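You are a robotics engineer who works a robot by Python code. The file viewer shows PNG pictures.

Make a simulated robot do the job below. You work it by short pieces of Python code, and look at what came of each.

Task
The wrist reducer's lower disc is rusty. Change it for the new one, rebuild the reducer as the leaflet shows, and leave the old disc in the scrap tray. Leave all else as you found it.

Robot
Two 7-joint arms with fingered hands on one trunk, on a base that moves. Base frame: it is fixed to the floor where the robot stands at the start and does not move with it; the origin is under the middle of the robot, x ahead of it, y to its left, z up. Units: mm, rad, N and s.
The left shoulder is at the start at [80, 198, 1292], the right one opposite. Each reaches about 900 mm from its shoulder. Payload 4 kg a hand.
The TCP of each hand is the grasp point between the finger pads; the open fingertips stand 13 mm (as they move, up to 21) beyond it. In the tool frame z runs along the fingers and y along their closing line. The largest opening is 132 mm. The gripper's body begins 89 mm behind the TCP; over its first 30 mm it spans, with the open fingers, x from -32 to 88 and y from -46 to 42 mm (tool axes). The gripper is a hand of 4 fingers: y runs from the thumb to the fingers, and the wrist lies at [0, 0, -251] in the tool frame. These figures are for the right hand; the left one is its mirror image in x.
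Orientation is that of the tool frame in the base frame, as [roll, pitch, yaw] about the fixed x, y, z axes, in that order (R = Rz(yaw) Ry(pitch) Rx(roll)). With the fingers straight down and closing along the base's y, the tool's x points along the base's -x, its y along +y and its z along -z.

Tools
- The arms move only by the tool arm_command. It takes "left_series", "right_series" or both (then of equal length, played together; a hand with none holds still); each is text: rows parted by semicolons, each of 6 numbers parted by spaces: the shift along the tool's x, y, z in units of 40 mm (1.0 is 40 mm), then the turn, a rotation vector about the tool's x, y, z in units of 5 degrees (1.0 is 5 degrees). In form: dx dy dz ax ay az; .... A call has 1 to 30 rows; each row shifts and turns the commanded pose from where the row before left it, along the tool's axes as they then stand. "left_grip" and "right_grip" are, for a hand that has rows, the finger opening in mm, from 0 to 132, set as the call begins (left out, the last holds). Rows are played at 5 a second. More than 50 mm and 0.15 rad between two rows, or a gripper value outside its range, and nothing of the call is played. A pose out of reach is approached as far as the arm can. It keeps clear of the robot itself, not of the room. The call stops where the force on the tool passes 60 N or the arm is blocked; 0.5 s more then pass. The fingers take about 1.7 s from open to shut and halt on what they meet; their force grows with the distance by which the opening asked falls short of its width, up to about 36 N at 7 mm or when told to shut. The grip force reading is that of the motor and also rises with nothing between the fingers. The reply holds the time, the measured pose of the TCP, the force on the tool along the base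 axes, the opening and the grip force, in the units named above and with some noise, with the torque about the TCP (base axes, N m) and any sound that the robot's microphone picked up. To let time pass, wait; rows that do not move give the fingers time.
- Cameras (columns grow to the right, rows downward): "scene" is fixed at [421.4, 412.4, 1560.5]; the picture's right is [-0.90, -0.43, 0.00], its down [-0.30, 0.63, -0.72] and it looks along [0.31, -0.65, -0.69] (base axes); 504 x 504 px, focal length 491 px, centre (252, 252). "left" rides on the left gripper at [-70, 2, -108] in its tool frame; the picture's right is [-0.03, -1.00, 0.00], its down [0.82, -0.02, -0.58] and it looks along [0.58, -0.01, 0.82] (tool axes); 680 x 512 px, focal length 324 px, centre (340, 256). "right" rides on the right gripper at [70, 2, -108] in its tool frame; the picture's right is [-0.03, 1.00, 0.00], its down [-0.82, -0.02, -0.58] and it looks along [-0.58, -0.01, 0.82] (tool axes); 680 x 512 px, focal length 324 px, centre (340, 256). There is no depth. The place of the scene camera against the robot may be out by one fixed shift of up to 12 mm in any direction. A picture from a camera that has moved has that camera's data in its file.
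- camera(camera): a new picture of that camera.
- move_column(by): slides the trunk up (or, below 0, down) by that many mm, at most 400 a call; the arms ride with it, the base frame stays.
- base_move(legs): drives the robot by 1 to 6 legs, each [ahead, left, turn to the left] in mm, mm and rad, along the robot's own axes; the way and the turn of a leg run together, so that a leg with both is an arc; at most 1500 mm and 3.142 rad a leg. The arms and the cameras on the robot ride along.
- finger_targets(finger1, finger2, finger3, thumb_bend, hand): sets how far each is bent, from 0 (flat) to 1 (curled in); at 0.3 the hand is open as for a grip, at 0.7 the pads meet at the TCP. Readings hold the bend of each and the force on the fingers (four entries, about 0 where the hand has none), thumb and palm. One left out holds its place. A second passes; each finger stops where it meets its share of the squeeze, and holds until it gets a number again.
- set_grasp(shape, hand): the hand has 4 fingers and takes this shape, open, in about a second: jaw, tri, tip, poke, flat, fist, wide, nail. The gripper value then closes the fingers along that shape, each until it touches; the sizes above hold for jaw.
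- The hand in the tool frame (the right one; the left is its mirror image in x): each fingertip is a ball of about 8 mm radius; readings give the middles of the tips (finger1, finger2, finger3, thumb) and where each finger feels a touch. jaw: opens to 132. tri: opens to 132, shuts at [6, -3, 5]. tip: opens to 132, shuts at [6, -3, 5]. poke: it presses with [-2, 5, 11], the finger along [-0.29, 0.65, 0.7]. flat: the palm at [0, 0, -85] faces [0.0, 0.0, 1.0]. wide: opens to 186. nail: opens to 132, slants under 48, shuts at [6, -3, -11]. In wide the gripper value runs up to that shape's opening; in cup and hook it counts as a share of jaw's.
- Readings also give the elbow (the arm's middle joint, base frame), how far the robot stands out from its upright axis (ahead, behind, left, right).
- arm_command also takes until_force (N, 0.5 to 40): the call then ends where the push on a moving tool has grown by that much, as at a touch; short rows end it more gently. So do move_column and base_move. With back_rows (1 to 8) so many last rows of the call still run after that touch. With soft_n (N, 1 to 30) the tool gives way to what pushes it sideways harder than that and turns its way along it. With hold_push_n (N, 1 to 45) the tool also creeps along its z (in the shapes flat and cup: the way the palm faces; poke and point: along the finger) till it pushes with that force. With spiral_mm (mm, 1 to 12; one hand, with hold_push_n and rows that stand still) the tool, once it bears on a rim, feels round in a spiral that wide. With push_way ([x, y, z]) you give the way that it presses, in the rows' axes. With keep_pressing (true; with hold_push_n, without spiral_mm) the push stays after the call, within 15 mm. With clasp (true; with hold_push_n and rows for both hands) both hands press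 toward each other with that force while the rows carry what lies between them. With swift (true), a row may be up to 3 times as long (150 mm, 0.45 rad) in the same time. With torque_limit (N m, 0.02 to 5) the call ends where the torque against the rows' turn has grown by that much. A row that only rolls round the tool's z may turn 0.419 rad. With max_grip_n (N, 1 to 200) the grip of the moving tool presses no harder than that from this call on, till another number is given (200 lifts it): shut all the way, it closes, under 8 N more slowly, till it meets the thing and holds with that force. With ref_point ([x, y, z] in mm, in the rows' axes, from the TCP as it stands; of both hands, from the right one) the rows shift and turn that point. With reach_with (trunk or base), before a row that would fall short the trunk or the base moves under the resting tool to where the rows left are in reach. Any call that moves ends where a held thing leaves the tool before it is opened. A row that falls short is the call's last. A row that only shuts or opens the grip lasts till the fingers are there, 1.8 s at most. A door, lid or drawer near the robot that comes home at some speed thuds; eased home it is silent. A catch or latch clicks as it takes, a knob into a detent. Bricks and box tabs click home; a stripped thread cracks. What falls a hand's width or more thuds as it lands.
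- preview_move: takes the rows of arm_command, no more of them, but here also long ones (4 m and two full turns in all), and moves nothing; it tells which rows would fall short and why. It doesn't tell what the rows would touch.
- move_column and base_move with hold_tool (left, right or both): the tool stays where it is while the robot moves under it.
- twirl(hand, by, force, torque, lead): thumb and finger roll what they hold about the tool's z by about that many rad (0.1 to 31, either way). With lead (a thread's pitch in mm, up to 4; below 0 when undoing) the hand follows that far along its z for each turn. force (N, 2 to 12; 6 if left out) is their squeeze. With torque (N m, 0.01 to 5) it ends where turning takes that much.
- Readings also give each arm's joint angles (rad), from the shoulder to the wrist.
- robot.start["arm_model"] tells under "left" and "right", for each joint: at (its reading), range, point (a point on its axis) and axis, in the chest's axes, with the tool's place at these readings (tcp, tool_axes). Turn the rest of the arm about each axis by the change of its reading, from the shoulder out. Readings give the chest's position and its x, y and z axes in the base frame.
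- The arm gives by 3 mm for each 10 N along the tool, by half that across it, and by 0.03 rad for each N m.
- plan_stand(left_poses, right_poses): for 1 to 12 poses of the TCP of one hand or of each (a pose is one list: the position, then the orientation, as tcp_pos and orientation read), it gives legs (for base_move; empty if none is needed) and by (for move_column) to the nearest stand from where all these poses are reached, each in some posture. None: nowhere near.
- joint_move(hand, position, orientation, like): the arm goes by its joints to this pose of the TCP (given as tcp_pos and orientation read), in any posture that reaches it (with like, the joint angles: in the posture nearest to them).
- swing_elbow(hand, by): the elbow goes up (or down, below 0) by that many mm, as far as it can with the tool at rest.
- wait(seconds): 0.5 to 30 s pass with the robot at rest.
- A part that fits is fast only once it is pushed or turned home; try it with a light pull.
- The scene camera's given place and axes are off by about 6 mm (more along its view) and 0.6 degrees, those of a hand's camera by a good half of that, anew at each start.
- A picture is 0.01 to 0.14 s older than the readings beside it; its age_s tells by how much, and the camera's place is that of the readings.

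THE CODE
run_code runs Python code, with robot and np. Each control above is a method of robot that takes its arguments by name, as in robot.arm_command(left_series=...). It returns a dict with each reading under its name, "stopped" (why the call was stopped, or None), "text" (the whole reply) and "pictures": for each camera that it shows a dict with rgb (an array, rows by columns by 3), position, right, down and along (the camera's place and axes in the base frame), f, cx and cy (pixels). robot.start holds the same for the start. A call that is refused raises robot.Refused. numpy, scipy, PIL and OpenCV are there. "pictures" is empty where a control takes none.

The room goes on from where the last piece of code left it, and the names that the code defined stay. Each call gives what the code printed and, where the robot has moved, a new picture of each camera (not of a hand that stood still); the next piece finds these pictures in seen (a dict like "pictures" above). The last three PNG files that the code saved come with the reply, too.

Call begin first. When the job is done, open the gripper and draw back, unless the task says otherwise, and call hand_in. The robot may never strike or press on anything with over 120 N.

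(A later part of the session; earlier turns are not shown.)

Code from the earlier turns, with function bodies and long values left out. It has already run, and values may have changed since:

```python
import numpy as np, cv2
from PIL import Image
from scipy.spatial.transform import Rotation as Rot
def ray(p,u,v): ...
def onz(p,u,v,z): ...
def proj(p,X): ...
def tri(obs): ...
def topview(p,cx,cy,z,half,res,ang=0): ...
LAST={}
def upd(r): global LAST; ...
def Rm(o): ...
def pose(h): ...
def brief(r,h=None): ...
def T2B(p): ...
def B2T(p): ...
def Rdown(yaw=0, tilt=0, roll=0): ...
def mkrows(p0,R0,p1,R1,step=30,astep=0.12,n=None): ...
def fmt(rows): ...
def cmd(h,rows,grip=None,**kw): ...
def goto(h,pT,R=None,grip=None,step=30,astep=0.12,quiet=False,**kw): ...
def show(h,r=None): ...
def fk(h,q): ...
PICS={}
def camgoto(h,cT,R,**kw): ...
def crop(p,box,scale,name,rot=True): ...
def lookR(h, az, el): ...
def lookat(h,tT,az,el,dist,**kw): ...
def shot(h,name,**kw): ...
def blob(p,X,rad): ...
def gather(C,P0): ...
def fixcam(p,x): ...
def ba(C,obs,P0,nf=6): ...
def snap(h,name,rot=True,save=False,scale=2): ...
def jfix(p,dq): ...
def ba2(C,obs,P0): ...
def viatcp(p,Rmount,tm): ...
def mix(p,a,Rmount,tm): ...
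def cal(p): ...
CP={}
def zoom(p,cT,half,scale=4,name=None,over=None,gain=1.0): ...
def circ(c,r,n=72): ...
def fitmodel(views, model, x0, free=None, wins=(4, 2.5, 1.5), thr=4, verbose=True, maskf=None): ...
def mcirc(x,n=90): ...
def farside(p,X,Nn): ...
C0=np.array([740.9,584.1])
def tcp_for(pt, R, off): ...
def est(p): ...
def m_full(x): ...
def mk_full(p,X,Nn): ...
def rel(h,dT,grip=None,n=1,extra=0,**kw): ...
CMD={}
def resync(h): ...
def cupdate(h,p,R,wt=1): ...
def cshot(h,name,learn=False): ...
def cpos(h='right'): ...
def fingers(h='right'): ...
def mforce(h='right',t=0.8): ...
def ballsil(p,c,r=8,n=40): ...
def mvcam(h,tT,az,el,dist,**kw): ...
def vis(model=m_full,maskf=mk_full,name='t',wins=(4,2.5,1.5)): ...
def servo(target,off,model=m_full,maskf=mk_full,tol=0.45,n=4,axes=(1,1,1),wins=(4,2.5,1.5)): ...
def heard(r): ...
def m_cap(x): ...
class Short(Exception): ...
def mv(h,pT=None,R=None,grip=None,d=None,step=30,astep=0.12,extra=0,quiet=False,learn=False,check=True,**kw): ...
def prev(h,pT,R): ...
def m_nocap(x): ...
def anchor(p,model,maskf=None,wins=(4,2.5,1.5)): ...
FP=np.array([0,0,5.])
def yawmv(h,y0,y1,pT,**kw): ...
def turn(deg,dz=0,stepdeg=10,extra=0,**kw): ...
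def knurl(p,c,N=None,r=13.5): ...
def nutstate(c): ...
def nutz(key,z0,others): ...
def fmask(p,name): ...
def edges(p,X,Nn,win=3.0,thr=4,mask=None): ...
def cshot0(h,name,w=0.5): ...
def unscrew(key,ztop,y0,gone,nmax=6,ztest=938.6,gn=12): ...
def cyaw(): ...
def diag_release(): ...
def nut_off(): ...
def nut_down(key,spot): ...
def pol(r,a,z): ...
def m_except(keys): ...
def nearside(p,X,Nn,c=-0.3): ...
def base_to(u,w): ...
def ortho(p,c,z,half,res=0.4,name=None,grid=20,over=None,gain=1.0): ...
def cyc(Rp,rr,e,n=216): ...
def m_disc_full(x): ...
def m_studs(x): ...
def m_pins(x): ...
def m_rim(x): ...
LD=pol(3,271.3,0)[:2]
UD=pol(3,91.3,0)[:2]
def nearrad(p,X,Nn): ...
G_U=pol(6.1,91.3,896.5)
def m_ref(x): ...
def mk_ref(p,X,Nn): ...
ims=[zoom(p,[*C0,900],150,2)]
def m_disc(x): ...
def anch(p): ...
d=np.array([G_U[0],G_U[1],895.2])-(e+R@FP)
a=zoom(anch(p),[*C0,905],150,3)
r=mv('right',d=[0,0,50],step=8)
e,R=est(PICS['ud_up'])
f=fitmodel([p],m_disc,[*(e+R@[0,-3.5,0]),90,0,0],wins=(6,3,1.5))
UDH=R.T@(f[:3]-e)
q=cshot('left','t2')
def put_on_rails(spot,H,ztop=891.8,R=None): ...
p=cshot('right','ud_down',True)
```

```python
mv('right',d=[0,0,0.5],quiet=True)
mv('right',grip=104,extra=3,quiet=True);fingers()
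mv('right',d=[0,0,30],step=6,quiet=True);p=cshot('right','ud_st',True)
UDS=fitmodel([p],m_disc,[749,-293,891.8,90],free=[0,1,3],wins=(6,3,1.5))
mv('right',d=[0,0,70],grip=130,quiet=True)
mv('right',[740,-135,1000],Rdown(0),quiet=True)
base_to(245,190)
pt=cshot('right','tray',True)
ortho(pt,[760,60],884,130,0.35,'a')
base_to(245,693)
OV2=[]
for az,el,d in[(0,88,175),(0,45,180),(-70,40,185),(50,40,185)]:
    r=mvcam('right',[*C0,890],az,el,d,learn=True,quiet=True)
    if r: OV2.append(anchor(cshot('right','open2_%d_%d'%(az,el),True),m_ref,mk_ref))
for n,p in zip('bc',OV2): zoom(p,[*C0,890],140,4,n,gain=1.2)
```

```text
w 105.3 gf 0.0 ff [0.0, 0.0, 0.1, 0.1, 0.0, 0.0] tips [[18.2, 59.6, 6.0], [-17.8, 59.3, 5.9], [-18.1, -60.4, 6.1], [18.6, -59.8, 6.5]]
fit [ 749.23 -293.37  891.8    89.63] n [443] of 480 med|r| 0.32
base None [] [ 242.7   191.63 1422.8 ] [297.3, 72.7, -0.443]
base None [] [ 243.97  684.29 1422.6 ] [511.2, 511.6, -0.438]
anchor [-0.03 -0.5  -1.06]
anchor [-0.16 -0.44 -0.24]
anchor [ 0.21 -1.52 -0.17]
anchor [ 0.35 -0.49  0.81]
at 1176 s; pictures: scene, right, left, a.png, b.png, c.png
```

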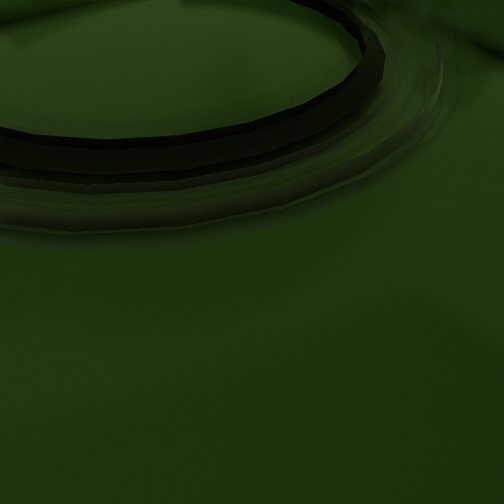

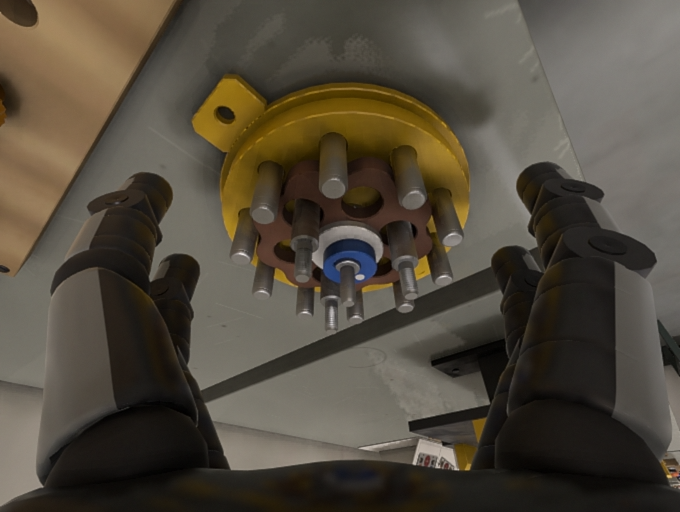

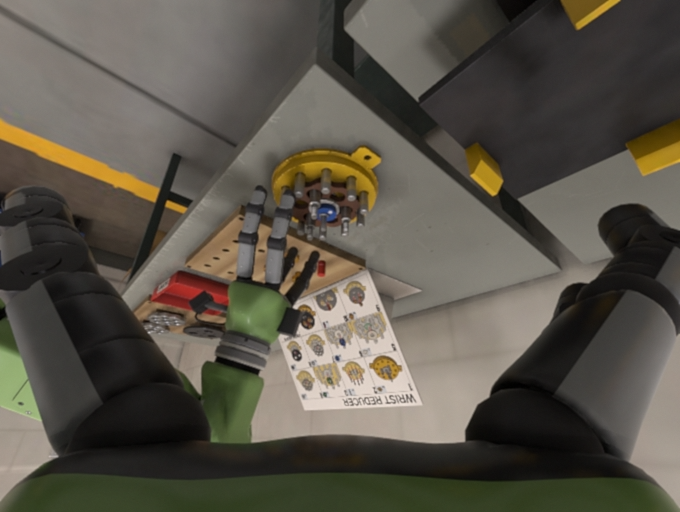

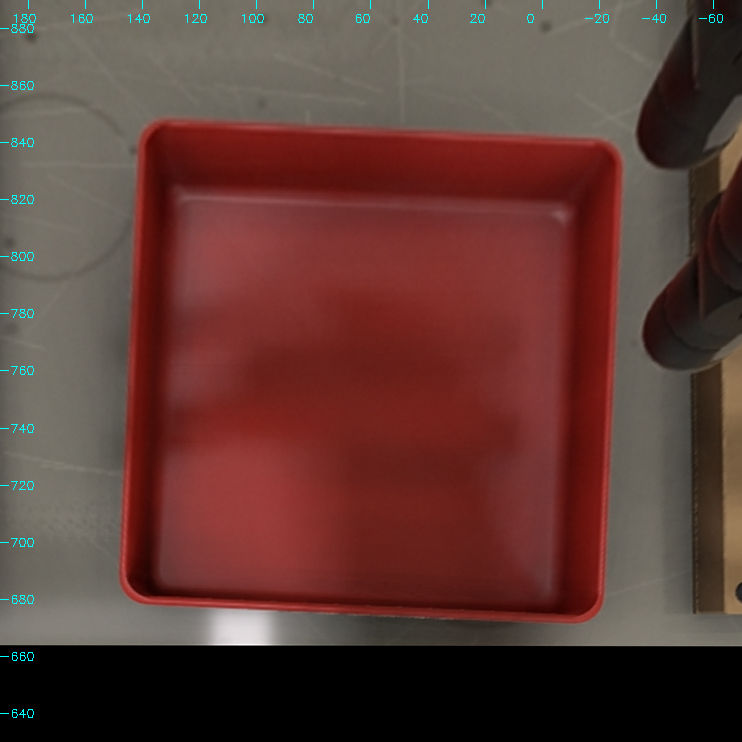

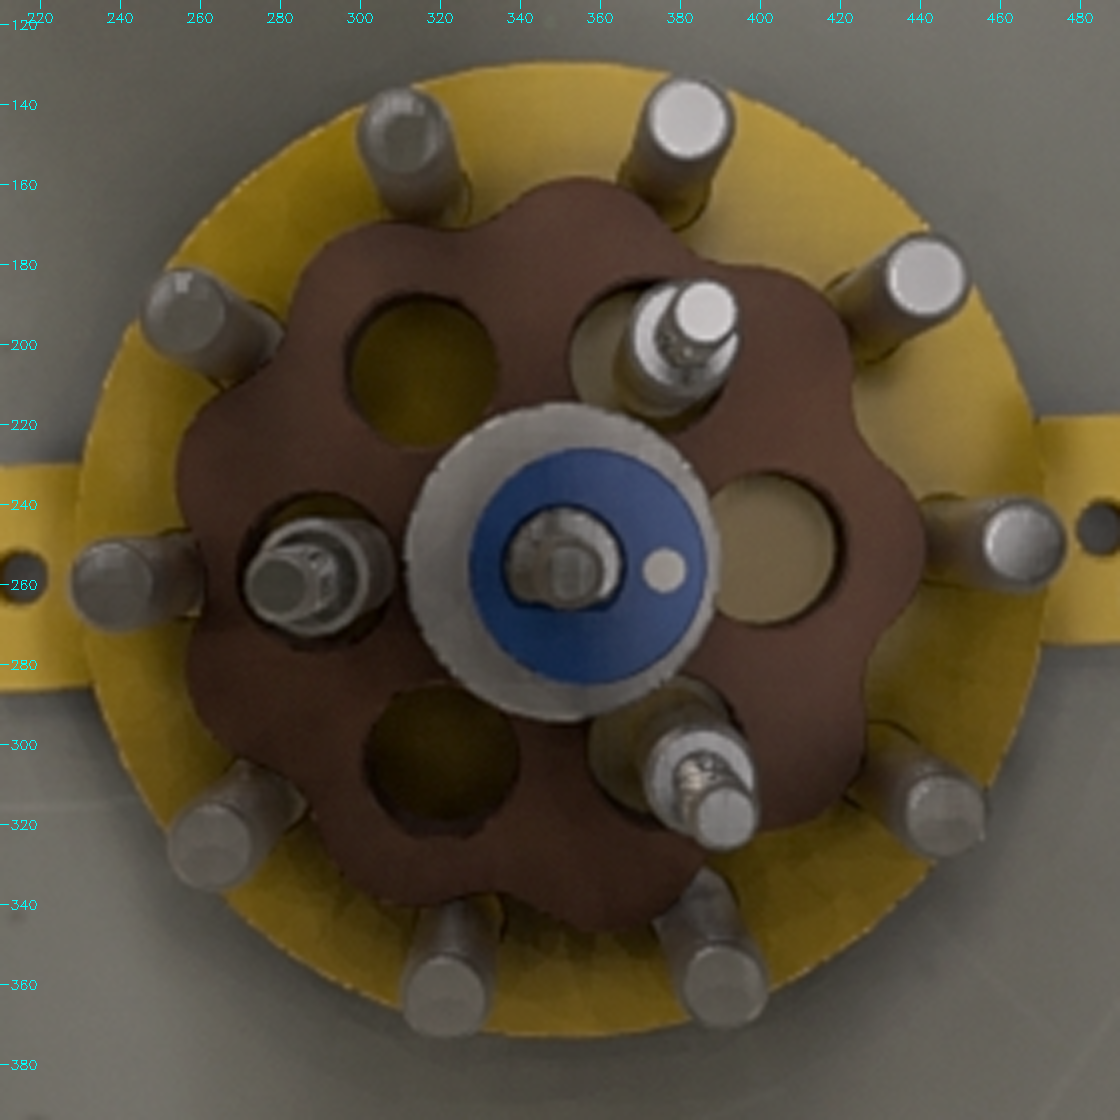

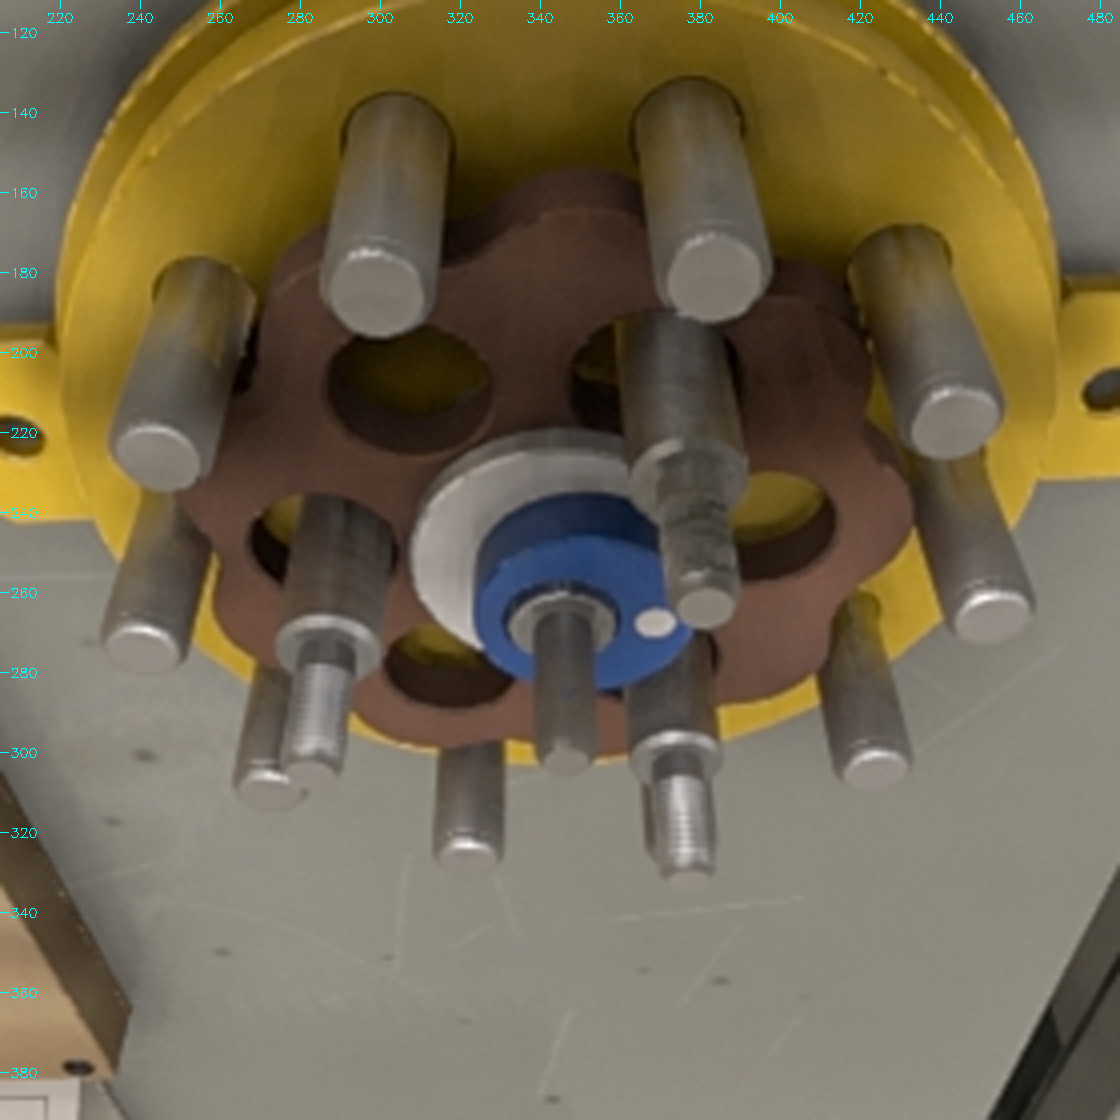

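```python
bc=fitmodel(OV2,mcirc,[C0[0],C0[1]+3,900.7,15],wins=(3,1.5));print(bc[:2]-C0)
dot=fitmodel(OV2,mcirc,[C0[0]+0.8,C0[1]+12.5,900.8,2.65],wins=(3,1.5));d=dot[:2]-bc[:2];print(np.degrees(np.arctan2(d[1],d[0])),np.hypot(*d))
ws=fitmodel(OV2,mcirc,[*C0,890.7,21],wins=(3,1.5));print(ws[:2]-C0)
ld=fitmodel(OV2,m_disc,[*LD,886,271.3],wins=(3,1.5));print(ld[:2]-C0)
mv('right',[730,520,1000],Rdown(0),quiet=True)
def ft(**k):
    r=upd(robot.finger_targets(hand='right',**k));return r
def tipsline(s=''): print(s,LAST['right_bend'],LAST['right_width'],LAST['right_fingertips'])
mv('right',grip=40,extra=3,quiet=True);tipsline('jaw40')
ft(finger2=0,finger3=0);robot.wait(seconds=1);upd(robot.wait(seconds=0.5));tipsline('flat')
for b in(0.58,0.62,0.66):
    ft(finger1=b,thumb_bend=b);upd(robot.wait(seconds=0.5));tipsline(b)
upd(robot.set_grasp(shape='nail',hand='right'))
for g in(70,56,48,40):
    mv('right',grip=g,extra=4,quiet=True);upd(robot.wait(seconds=0.5));tipsline('nail%d'%g)
mv('right',grip=48,extra=4,quiet=True)
ft(finger2=0,finger3=0);robot.wait(seconds=1);upd(robot.wait(seconds=0.5));tipsline('nail+flat')
b0=LAST['right_bend'][0]
for b in(b0,b0+0.03,b0+0.06):
    ft(finger1=b,thumb_bend=b);upd(robot.wait(seconds=0.5));tipsline(b)
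```

```text
fit [741.31 586.97 900.37  15.  ] n [90, 70, 78, 72] of 90 med|r| 0.18
[0.41 2.87]
fit [741.94 596.52 900.89   2.63] n [90, 90, 90, 90] of 90 med|r| 0.08
86.25392730578726 9.579159142717481
fit [741.03 584.07 890.2   21.06] n [90, 51, 57, 57] of 90 med|r| 0.20
[ 0.13 -0.03]
fit [740.79 581.49 885.36 271.55] n [324, 323, 308, 302] of 480 med|r| 0.39
[-0.11 -2.61]
jaw40 [0.58, 0.58, 0.58, 0.58] 39.0 [[18.4, 28.0, 6.3], [-18.1, 28.4, 5.7], [-18.7, -29.0, 6.7], [19.5, -28.0, 5.2]]
flat [0.58, 0.04, 0.01, 0.43] 41.0 [[18.4, 28.0, 6.3], [-18.0, 100.4, -9.5], [-18.2, -102.1, -12.5], [19.5, -28.0, 5.2]]
0.58 [0.57, 0.0, 0.0, 0.58] 39.1 [[18.1, 27.5, 5.6], [-17.9, 103.1, -12.7], [-17.7, -104.2, -13.0], [19.2, -24.8, 3.3]]
0.62 [0.62, 0.0, 0.0, 0.62] 25.0 [[17.7, 20.6, 4.5], [-17.9, 103.1, -12.7], [-17.7, -104.2, -13.0], [19.7, -18.3, 3.6]]
0.66 [0.66, 0.0, 0.0, 0.66] 12.5 [[18.8, 15.3, 5.3], [-17.9, 103.1, -12.7], [-17.7, -104.2, -13.0], [18.7, -12.1, 4.1]]
nail70 [0.49, 0.49, 0.49, 0.46] 70.2 [[18.9, 43.6, 4.1], [-17.4, 42.1, 3.8], [-18.5, -43.2, 3.8], [19.0, -43.6, 3.7]]
nail56 [0.55, 0.55, 0.55, 0.4] 55.7 [[18.1, 35.4, -5.1], [-18.0, 36.2, -6.2], [-18.2, -35.8, -6.2], [18.7, -35.8, -5.4]]
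nail48 [0.59, 0.59, 0.59, 0.4] 48.6 [[18.5, 32.4, -10.6], [-18.3, 30.9, -11.5], [-17.9, -32.4, -11.2], [17.2, -31.8, -11.3]]
nail40 [0.62, 0.62, 0.62, 0.46] 37.1 [[18.3, 28.2, -10.3], [-18.1, 27.9, -11.2], [-17.3, -27.2, -10.2], [17.8, -27.6, -10.7]]
nail+flat [0.59, 0.31, 0.3, 0.43] 48.8 [[17.0, 31.8, -11.1], [-18.0, 73.6, -0.8], [-17.8, -74.0, -0.7], [18.3, -32.1, -10.8]]
0.59 [0.61, 0.02, 0.04, 0.6] 33.4 [[17.8, 23.0, 2.8], [-17.5, 101.3, -11.8], [-18.4, -100.1, -9.5], [19.2, -25.3, 5.1]]
0.62 [0.62, 0.0, 0.0, 0.63] 25.0 [[18.0, 21.9, 4.7], [-17.9, 103.8, -12.6], [-18.0, -104.4, -14.7], [19.3, -17.8, 3.9]]
0.6499999999999999 [0.65, 0.0, 0.0, 0.66] 15.7 [[18.2, 16.3, 5.0], [-17.9, 103.8, -12.6], [-18.0, -104.4, -14.7], [18.8, -13.8, 3.8]]
at 1208 s; pictures: scene, right
```

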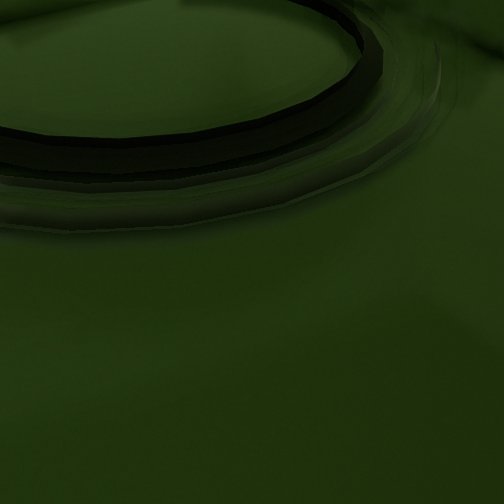

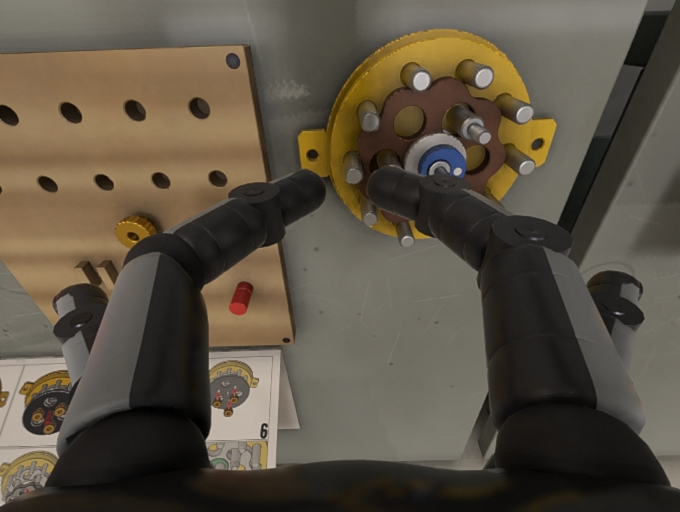

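```python
upd(robot.set_grasp(shape='jaw',hand='right'));mv('right',grip=36,extra=4,max_grip_n=16,quiet=True)
ft(finger2=0,finger3=0);ft(finger1=0.592,thumb_bend=0.577,finger2=0,finger3=0);upd(robot.wait(seconds=1));tipsline()
def pairmid():
    t=np.array(LAST['right_fingertips']);return 0.5*(t[0]+t[3])
A_=np.array([np.cos(np.radians(91.3)),np.sin(np.radians(91.3)),0]);B_=np.array([np.cos(np.radians(1.3)),np.sin(np.radians(1.3)),0])
def ab(a,b,z): return np.r_[C0,z]+a*A_+b*B_
def toab(P): d=np.array(P)-np.r_[C0,0];return np.array([d@A_,d@B_,P[2]])
Rb=Rdown(np.radians(-88.7));PM=pairmid();print(PM)
mv('right',tcp_for(ab(-0.2,0.4,965),Rb,PM),Rb,learn=True)
mv('right',tcp_for(ab(-0.2,0.4,940),Rb,PM),Rb,step=8,learn=True,quiet=True)
p,e,R,x=servo(ab(-0.2,0.4,940),PM,m_ref,mk_ref,n=3);tipsline()
tips=e+np.array(LAST['right_fingertips'])@R.T
zoom(anch(p),[*C0,915],150,4,'a',over=[(ballsil(anch(p),t),(255,0,0)) for t in tips[[0,3]]]+[(m_ref(np.zeros(3))[0],(0,255,0))],gain=1.3);
```

```text
[0.59, 0.11, 0.11, 0.57] 37.4 [[17.4, 26.0, 4.8], [-17.6, 94.5, -7.5], [-18.8, -93.9, -6.8], [18.9, -26.8, 3.6]]
[18.15 -0.4   4.2 ]
right T=[742.71 565.18 967.3 ] yaw=-88.3 zax=[-0.004, -0.0, -1.0] F=[ 0.2  0.4 -0.7] M=[-0.01 -0.02 -0.05] w=35.7 gf=0.0 stop=None
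  servo at [742.68 584.9  939.15] err [-1.37 -0.99  0.85] off [-0.37 -0.85  0.34]
  servo at [741.65 584.12 940.34] err [-0.35 -0.21 -0.34] off [-1.23 -0.78  0.61]
 [0.59, 0.01, 0.0, 0.57] 35.7 [[17.4, 26.0, 4.8], [-18.7, 103.2, -13.6], [-18.0, -104.0, -12.2], [19.4, -24.9, 3.5]]
at 1222 s; pictures: scene, right, a.png
```

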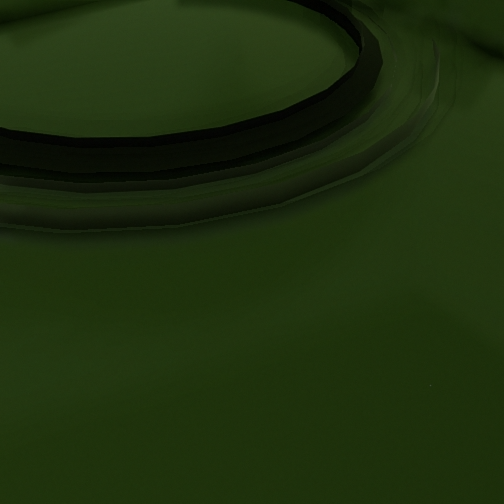

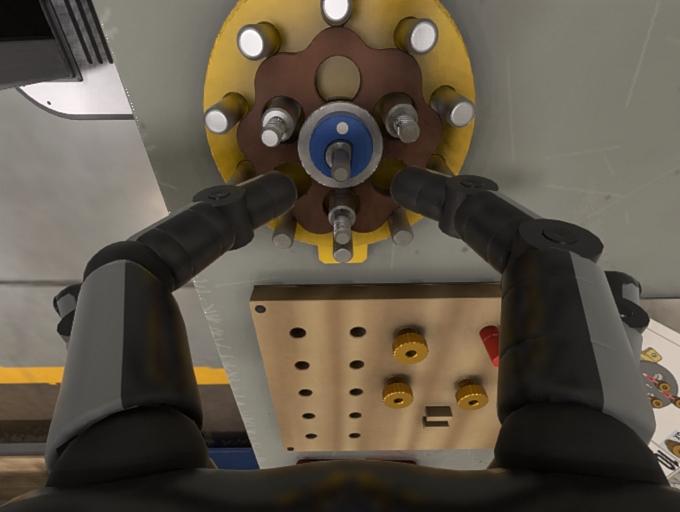

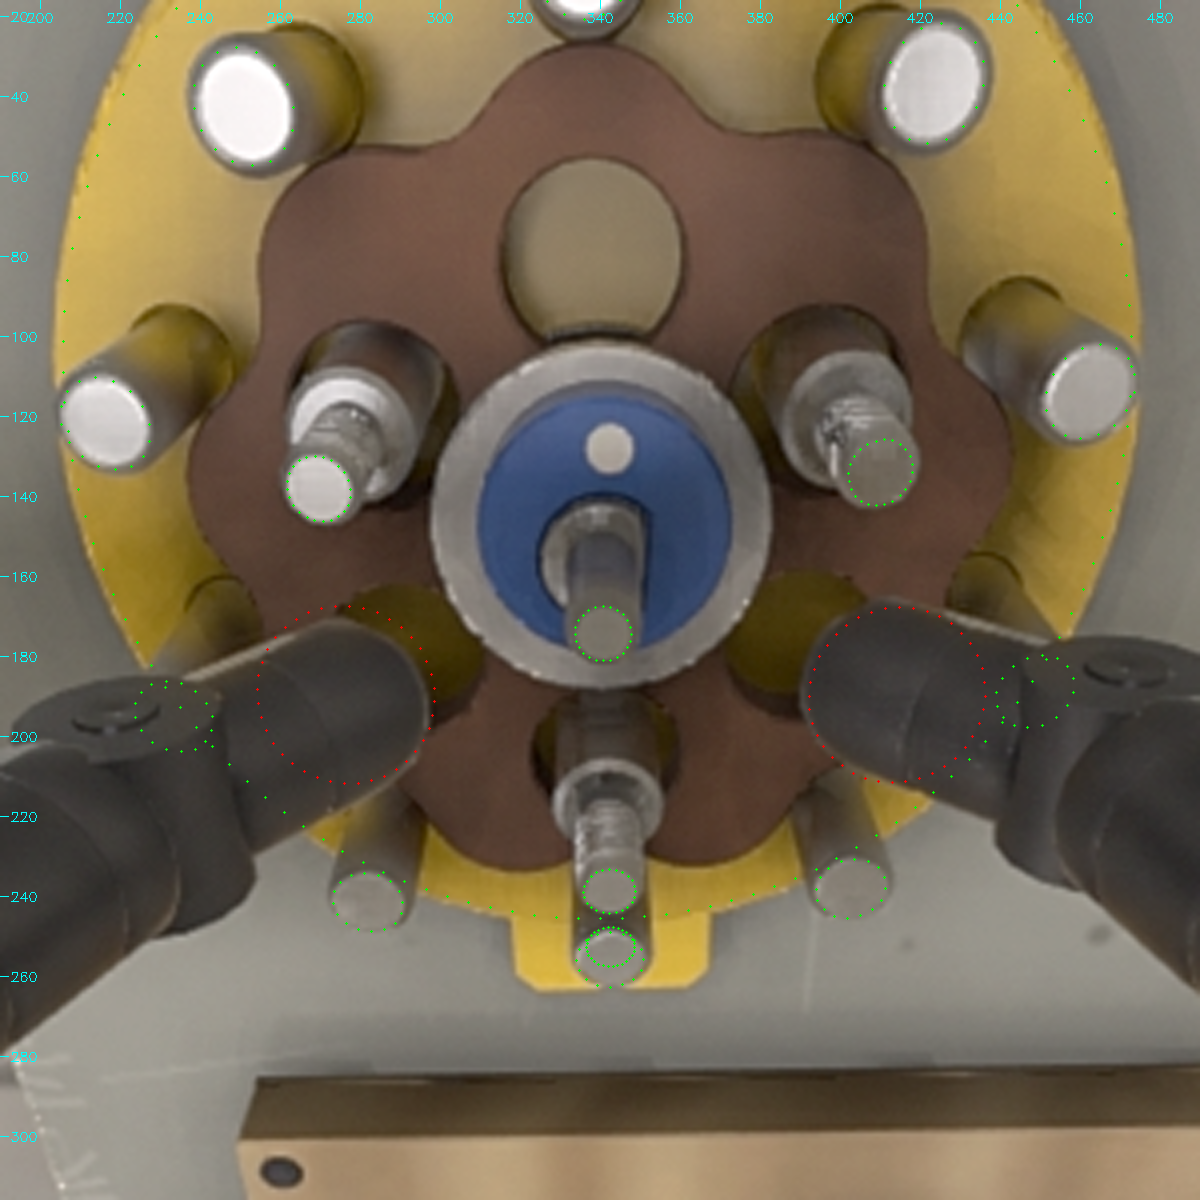

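```python
PM=np.array([18,0,4.5])
r=mv('right',d=[0,0,-22],step=3,until_force=2.5,quiet=True);assert not r['stopped']
p,e,R,x=servo(ab(-0.2,0.4,918),PM,m_ref,mk_ref,n=3)
r=mv('right',d=[0,0,-12],step=2,until_force=2.5,quiet=True);assert not r['stopped']
p,e,R,x=vis(m_ref,mk_ref);c=toab(e+R@PM);print(c,mforce())
r=mv('right',d=ab(-0.2,0.4,898.0)-(e+R@PM),step=1,until_force=2.5,quiet=True)
p,e,R,x=vis(m_ref,mk_ref);c=toab(e+R@PM);print(c,mforce());fingers()
zoom(anch(p),[*C0,900],130,4,'a',gain=1.3);
```

```text
servo at [740.83 584.92 918.49] err [ 0.48 -1.01 -0.49] off [-0.34 -0.77 -0.79]
  servo at [741.46 583.92 917.29] err [-0.15 -0.01  0.71] off [-0.79 -0.57 -0.18]
  servo at [741.43 583.92 917.3 ] err [-0.13 -0.01  0.7 ] off [-0.77 -0.58 -0.19]
[ -0.79   0.32 906.41] [-0.03  0.04 -0.08]
[ -0.22   0.7  897.47] [ 0.17 -0.02 -0.14]
  w 36.0 gf 0.0 ff [0.1, 0.1, 0.1, 0.0, 0.0, 0.1] tips [[17.4, 26.0, 4.8], [-18.7, 103.2, -13.6], [-18.0, -104.0, -12.2], [19.4, -24.9, 3.5]]
at 1232 s; pictures: scene, right, a.png
```

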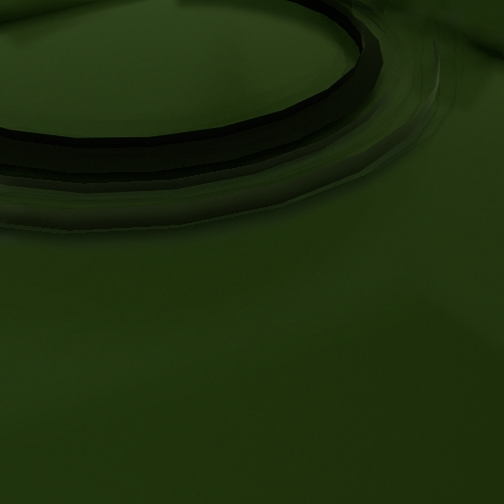

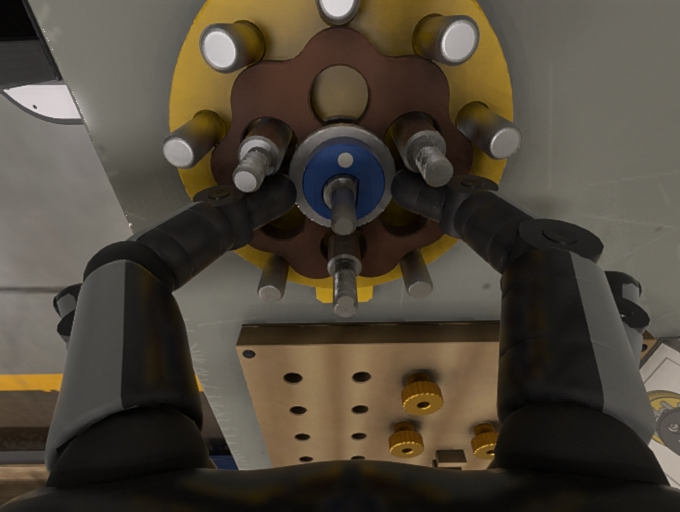

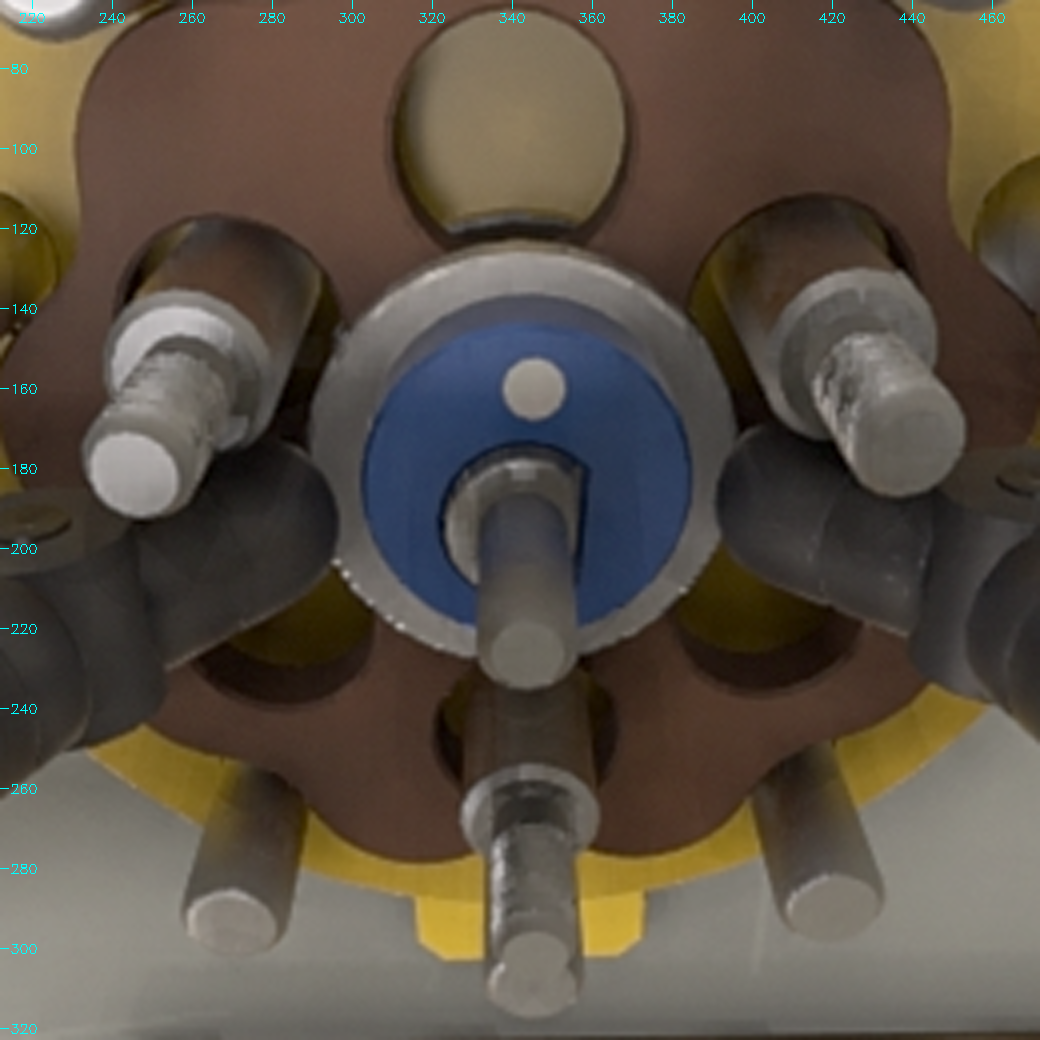

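```python
mv('right',d=0.7*A_+[0,0,0.7],quiet=True)
r=ft(finger1=0.66,thumb_bend=0.645);print(mforce());fingers()
def m_cam(x): # centre x,y,z top, dot angle
    A,N=mcirc([*x[:3],15.0],72);a=np.radians(x[3]);B,N2=mcirc([x[0]+9.6*np.cos(a),x[1]+9.6*np.sin(a),x[2]+0.35,2.63],30)
    X=np.vstack([A,B])
    if len(x)>4: X=(X-x[:3])@Rot.from_rotvec(np.radians([x[4],x[5],0])).as_matrix().T+x[:3]
    return X,np.vstack([N,N2])
p,e,R,x=vis(m_ref,mk_ref,name='cam_grip');print(toab(e+R@PM));f=fitmodel([anch(p)],m_cam,[741.3,587,900.5,86],wins=(3,1.5));print(toab(f))
ims=[zoom(anch(p),[*C0,900],90,4,gain=1.3)]
for i in range(3):
    r=mv('right',d=[0,0,1.5],quiet=True);print(mforce(t=0.5),LAST['right_finger forces'])
p,e,R,x=vis(m_ref,mk_ref);print(toab(e+R@PM));f=fitmodel([anch(p)],m_cam,[741.3,587,904.5,86],wins=(4,2,1.5));print(toab(f))
ims.append(zoom(anch(p),[*C0,900],90,4,gain=1.3,over=[(m_cam(f)[0],(0,255,0)),(mcirc(ws,60)[0],(255,0,0))]))
Image.fromarray(np.hstack(ims)).save('a.png')
```

```text
[-8.52 -1.28  5.83]
  w 24.3 gf 9.6 ff [5.6, 0.0, 0.0, 0.0, 12.8, 0.1] tips [[18.6, 23.7, 7.1], [-18.7, 103.2, -13.6], [-18.0, -104.0, -12.2], [17.8, -16.3, 4.1]]
[  1.1   -1.74 899.57]
fit [741.72 586.28 898.93  82.56] n [69] of 102 med|r| 0.13
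Traceback (most recent call last):
  File "code76", line 9, in <module>
    p,e,R,x=vis(m_ref,mk_ref,name='cam_grip');print(toab(e+R@PM));f=fitmodel([anch(p)],m_cam,[741.3,587,900.5,86],wins=(3,1.5));print(toab(f))
                                                                                                                                      ~~~~^^^
  File "code74", line 8, in toab
    def toab(P): d=np.array(P)-np.r_[C0,0];return np.array([d@A_,d@B_,P[2]])
                   ~~~~~~~~~~~^~~~~~~~~~~~
ValueError: operands could not be broadcast together with shapes (4,) (3,)
at 1235 s; pictures: scene, right
```

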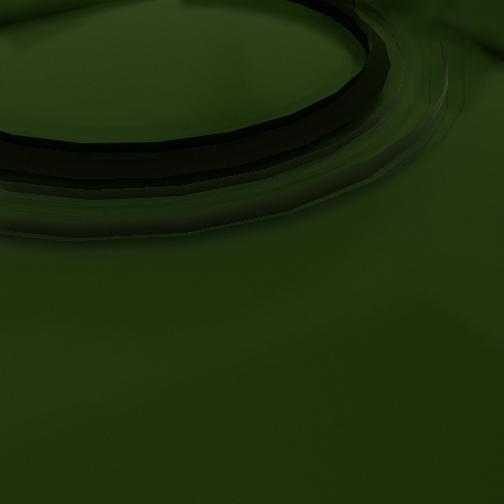

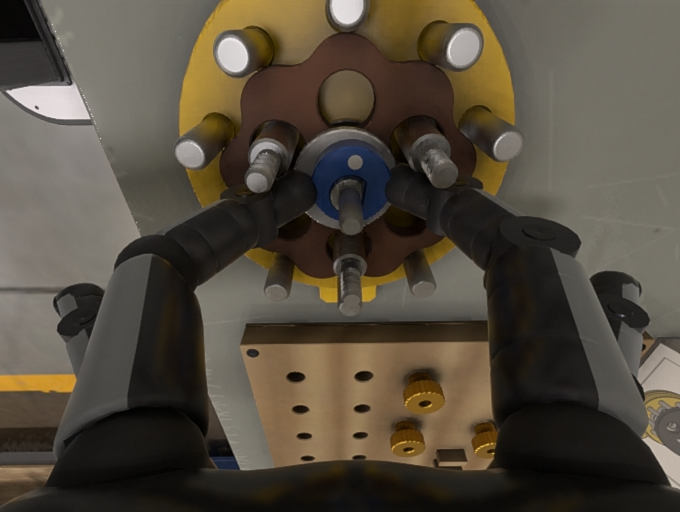

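```python
def toab(P): P=np.array(P)[:3];d=P-np.r_[C0,0];return np.array([d@A_,d@B_,P[2]])
ims=[zoom(anch(CP['cam_grip']),[*C0,900],90,4,gain=1.3)]
ft(finger1=0.595,thumb_bend=0.58);print(mforce());fingers()
p,e,R,x=vis(m_ref,mk_ref);print(toab(e+R@PM));f=fitmodel([anch(p)],m_cam,[741.3,587,900.5,84],free=[0,1,3],wins=(3,1.5));print(toab(f))
for b1,b2 in[(0.61,0.595),(0.62,0.605)]:
    ft(finger1=b1,thumb_bend=b2);print(b1,mforce());fingers()
p,e,R,x=vis(m_ref,mk_ref);print(toab(e+R@PM))
ims.append(zoom(anch(p),[*C0,900],90,4,gain=1.3))
Image.fromarray(np.hstack(ims)).save('a.png')
```

```text
[-0.12 -0.21 -0.11]
  w 36.6 gf 0.2 ff [0.1, 0.0, 0.0, 0.0, 0.1, 0.1] tips [[18.1, 26.5, 4.9], [-18.7, 103.2, -13.6], [-18.0, -104.0, -12.2], [18.5, -24.7, 1.7]]
[  0.85   0.53 898.33]
fit [741.5  587.15 900.5   84.65] n [94] of 102 med|r| 0.20
[  3.04   0.67 900.5 ]
0.61 [-0.89 -0.5   1.18]
  w 29.6 gf 0.6 ff [1.4, 0.0, 0.0, 0.0, 0.3, 0.0] tips [[17.4, 21.0, 4.3], [-18.7, 103.2, -13.6], [-18.0, -104.0, -12.2], [18.3, -22.9, 2.3]]
0.62 [-1.83 -0.4   1.75]
  w 26.4 gf 6.7 ff [6.8, 0.1, 0.0, 0.1, 6.2, 0.1] tips [[17.1, 21.5, 6.8], [-18.7, 103.2, -13.6], [-18.0, -104.0, -12.2], [17.8, -19.7, 1.8]]
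[  0.96  -0.04 899.4 ]
at 1243 s; pictures: scene, a.png
```

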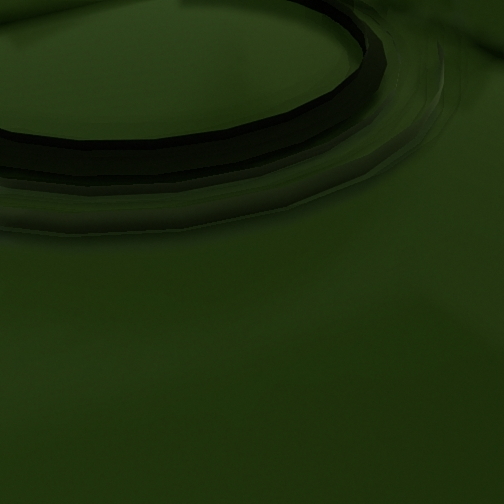

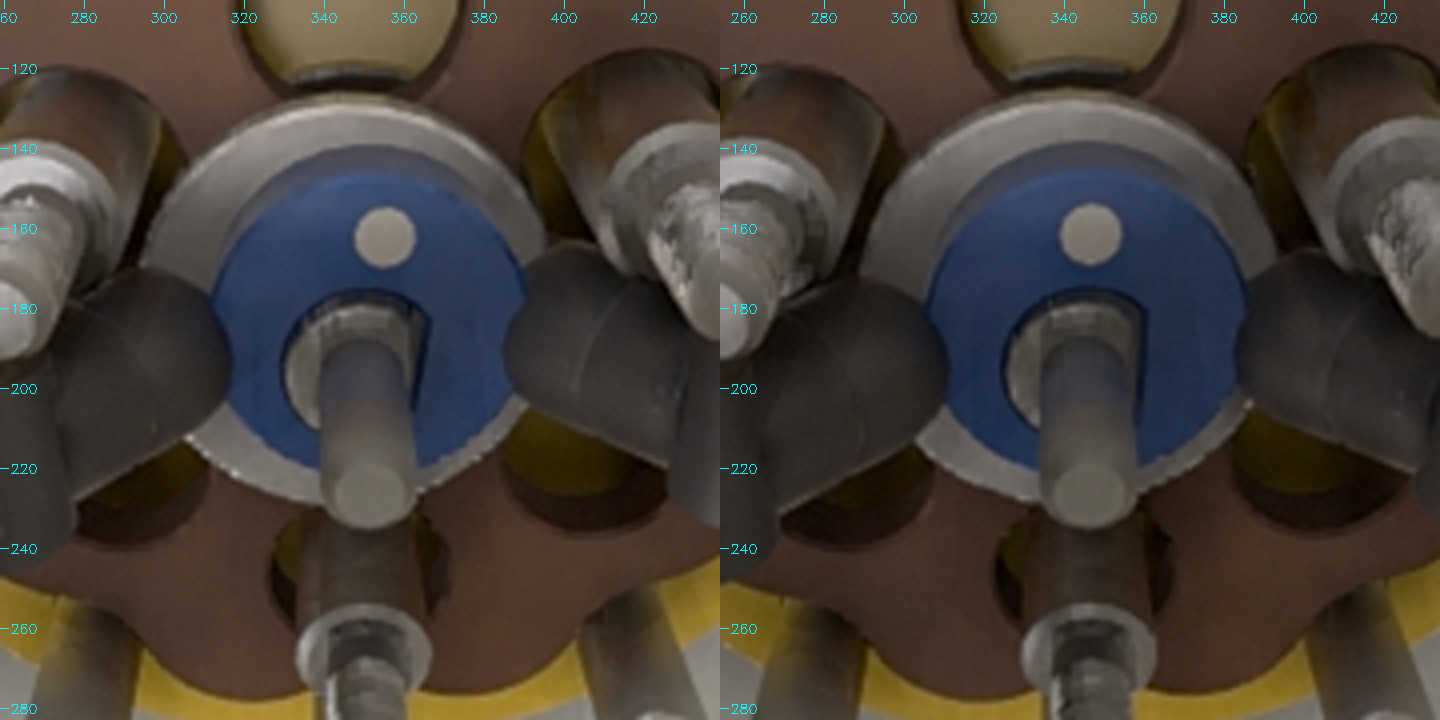

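```python
ft(finger1=0.595,thumb_bend=0.58)
Rb2=Rdown(np.radians(-88.7),0,np.radians(-3.0))
cur=cpos()+B2T(CMD['right'][1]@PM)
mv('right',tcp_for(cur,Rb2,PM),Rb2,astep=0.02,quiet=True)
p,e,R,x=servo(ab(0.8,0.3,897.8),PM,m_ref,mk_ref,n=3);print(mforce())
for b1,b2 in[(0.61,0.595),(0.618,0.603)]:
    ft(finger1=b1,thumb_bend=b2);print(b1,mforce());fingers()
p,e,R,x=vis(m_ref,mk_ref,name='cam_grip');print(toab(e+R@PM))
ims=[zoom(anch(p),[*C0,900],90,4,gain=1.3)]
for i in range(4):
    r=mv('right',d=[0,0,1.5],quiet=True);print(mforce(t=0.5),LAST['right_finger forces'])
p,e,R,x=vis(m_ref,mk_ref);print(toab(e+R@PM));f=fitmodel([anch(p)],m_cam,[741.3,587,905,85],wins=(5,2,1.5));print(toab(f))
ims.append(zoom(anch(p),[*C0,900],90,4,gain=1.3,over=[(m_cam(f)[0],(0,255,0)),(mcirc(ws,60)[0],(255,0,0))]))
Image.fromarray(np.hstack(ims)).save('a.png')
```

```text
servo at [741.27 584.41 897.96] err [-0.09  0.49 -0.16] off [-0.14 -0.9   0.32]
  servo at [741.27 584.42 897.95] err [-0.09  0.49 -0.15] off [-0.14 -0.9   0.33]
  servo at [741.23 585.32 897.6 ] err [-0.04 -0.41  0.2 ] off [-0.48 -0.44  0.62]
[-0.24 -1.23  1.95]
0.61 [-2.65 -0.81  2.26]
  w 28.3 gf 5.0 ff [5.4, 0.0, 0.0, 0.1, 4.8, 0.0] tips [[18.2, 22.5, 6.3], [-18.7, 103.2, -13.6], [-18.0, -104.0, -12.2], [19.7, -21.3, 3.0]]
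0.618 [-3.86 -1.42  2.83]
  w 27.6 gf 5.3 ff [2.3, 0.0, 0.1, 0.1, 7.1, 0.1] tips [[18.1, 22.9, 6.7], [-18.7, 103.2, -13.6], [-18.0, -104.0, -12.2], [19.8, -19.3, 2.9]]
[  1.46   0.47 897.51]
  STOP: stopped in row 1 (right hand): the held thing left the tool; the commanded pose is now the measured one
[-2.55 -1.18  3.14] [0.8, 0.0, 0.0, 0.1, 11.6, 0.0]
  STOP: stopped in row 1 (right hand): the held thing left the tool; the commanded pose is now the measured one
[-0.72 -0.73  0.91] [1.4, 0.1, 0.0, 0.1, 0.1, 0.0]
[-0.59 -0.71  0.39] [1.5, 0.1, 0.0, 0.0, 0.1, 0.0]
[-0.67 -2.    2.78] [0.0, 0.0, 0.0, 0.0, 1.0, 0.0]
[  0.48   0.18 901.69]
fit [739.76 590.12 910.89  80.52] n [47] of 102 med|r| 0.35
[  6.04  -1.01 910.89]
at 1260 s; pictures: scene, right, a.png
```

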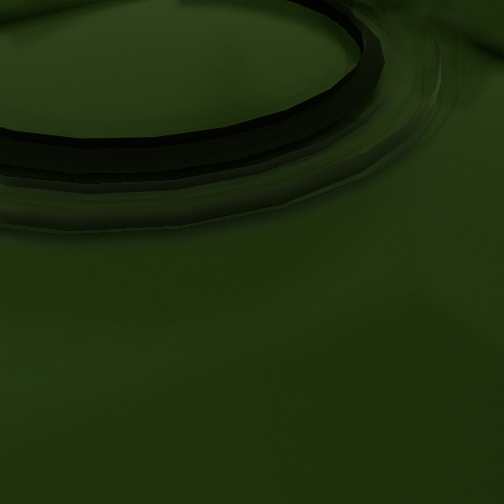

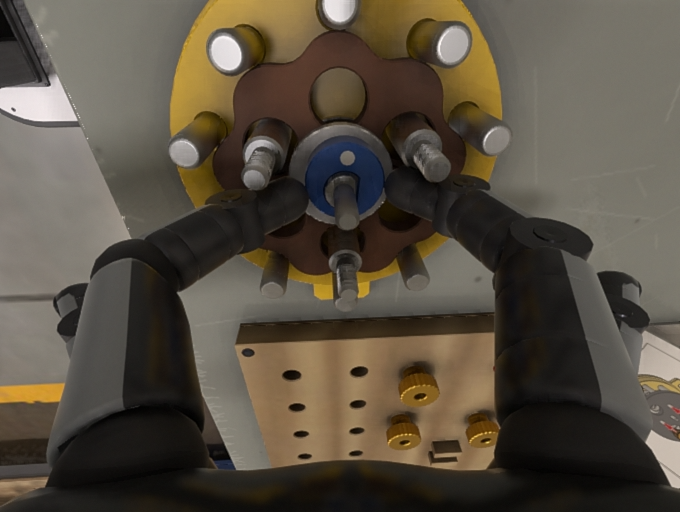

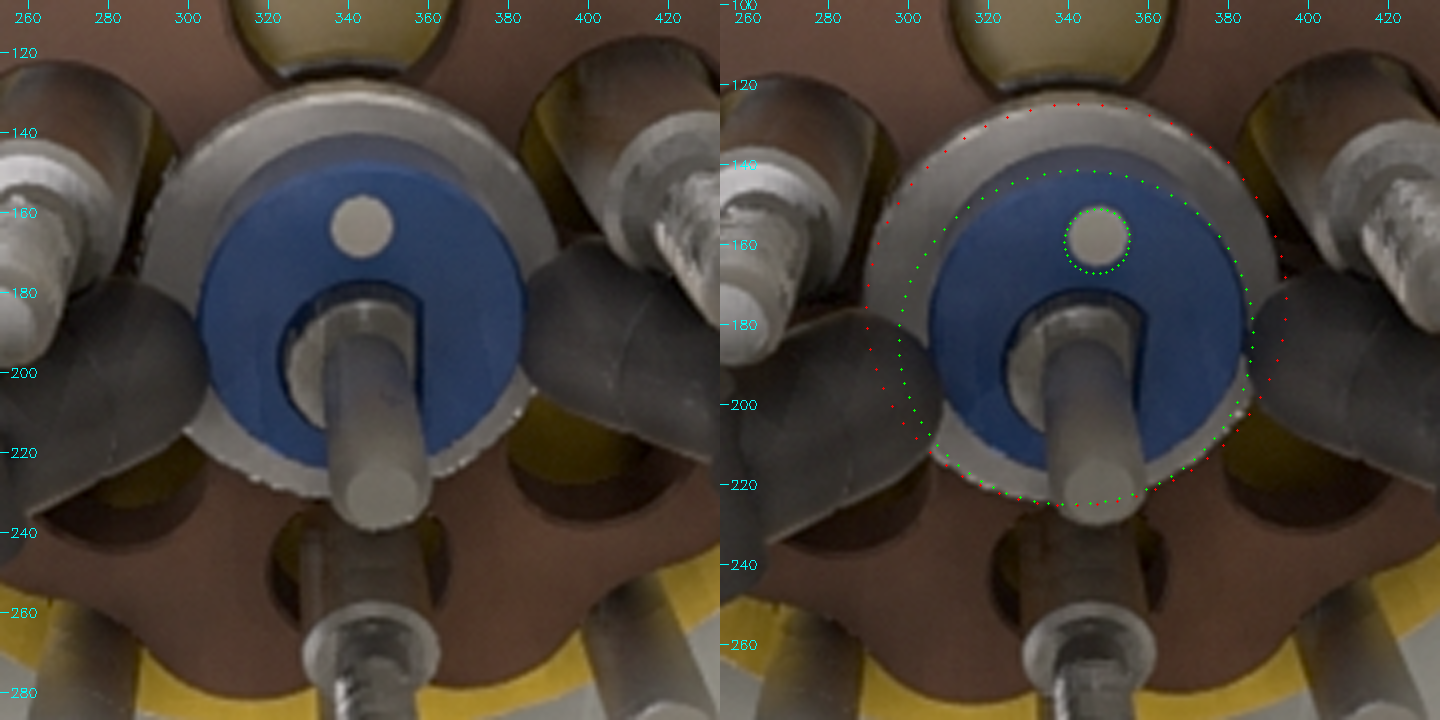

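```python
ft(finger1=0.595,thumb_bend=0.58);print(mforce());resync('right')
mv('right',d=-1.2*A_,quiet=True)
cur=cpos()+B2T(CMD['right'][1]@PM)
mv('right',tcp_for(cur,Rb2,PM),Rb2,astep=0.02,quiet=True)
p,e,R,x=servo(ab(-0.8,0.5,900.5),PM,m_ref,mk_ref,n=3);print(mforce());fingers()
for i in range(5):
    mv('right',d=[0,0,-0.8],quiet=True);p,e,R,x=vis(m_ref,mk_ref);f=mforce();print(toab(e+R@PM),f)
    if f[2]>0.8: break
f=fitmodel([anch(p)],m_cam,[741.3,587,900.5,85],wins=(3,1.5),free=[0,1,3]);print(toab(f))
def fitball(p,c0,side):
    # fit ball centre's image position from its inner outline; returns offset in tool y,z (x fixed)
    return None
tips=e+np.array([[18,25.5,4.8],[18,-25.5,4.8]])@R.T
zoom(anch(p),[*C0,900],110,5,'a',gain=1.5,over=[(ballsil(anch(p),t),(255,0,0)) for t in tips]+[(m_cam(f)[0],(0,255,0))]);
```

```text
[ 0.55 -0.33  0.1 ]
  servo at [740.85 583.82 902.13] err [ 0.57 -0.51 -1.63] off [ 0.34 -1.15 -0.4 ]
  servo at [739.98 582.53 901.26] err [ 1.44  0.78 -0.76] off [-0.07 -0.71 -0.49]
  servo at [741.89 584.1  899.33] err [-0.47 -0.79  1.17] off [-1.18 -0.58  0.86]
[0.12 0.28 0.17]
  w 36.3 gf 0.1 ff [0.1, 0.1, 0.0, 0.0, 0.0, 0.1] tips [[18.6, 25.9, 4.9], [-18.7, 103.2, -13.6], [-18.0, -104.0, -12.2], [18.0, -24.7, 3.2]]
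[ -0.17   1.47 899.39] [-0.2   0.23 -0.09]
[ -0.06   2.39 898.74] [-0.04 -0.03 -0.09]
[ -0.55   1.48 896.27] [-0.36 -0.13  1.09]
fit [741.29 586.99 900.5   83.91] n [84] of 102 med|r| 0.17
[  2.88   0.46 900.5 ]
at 1274 s; pictures: scene, right, a.png
```

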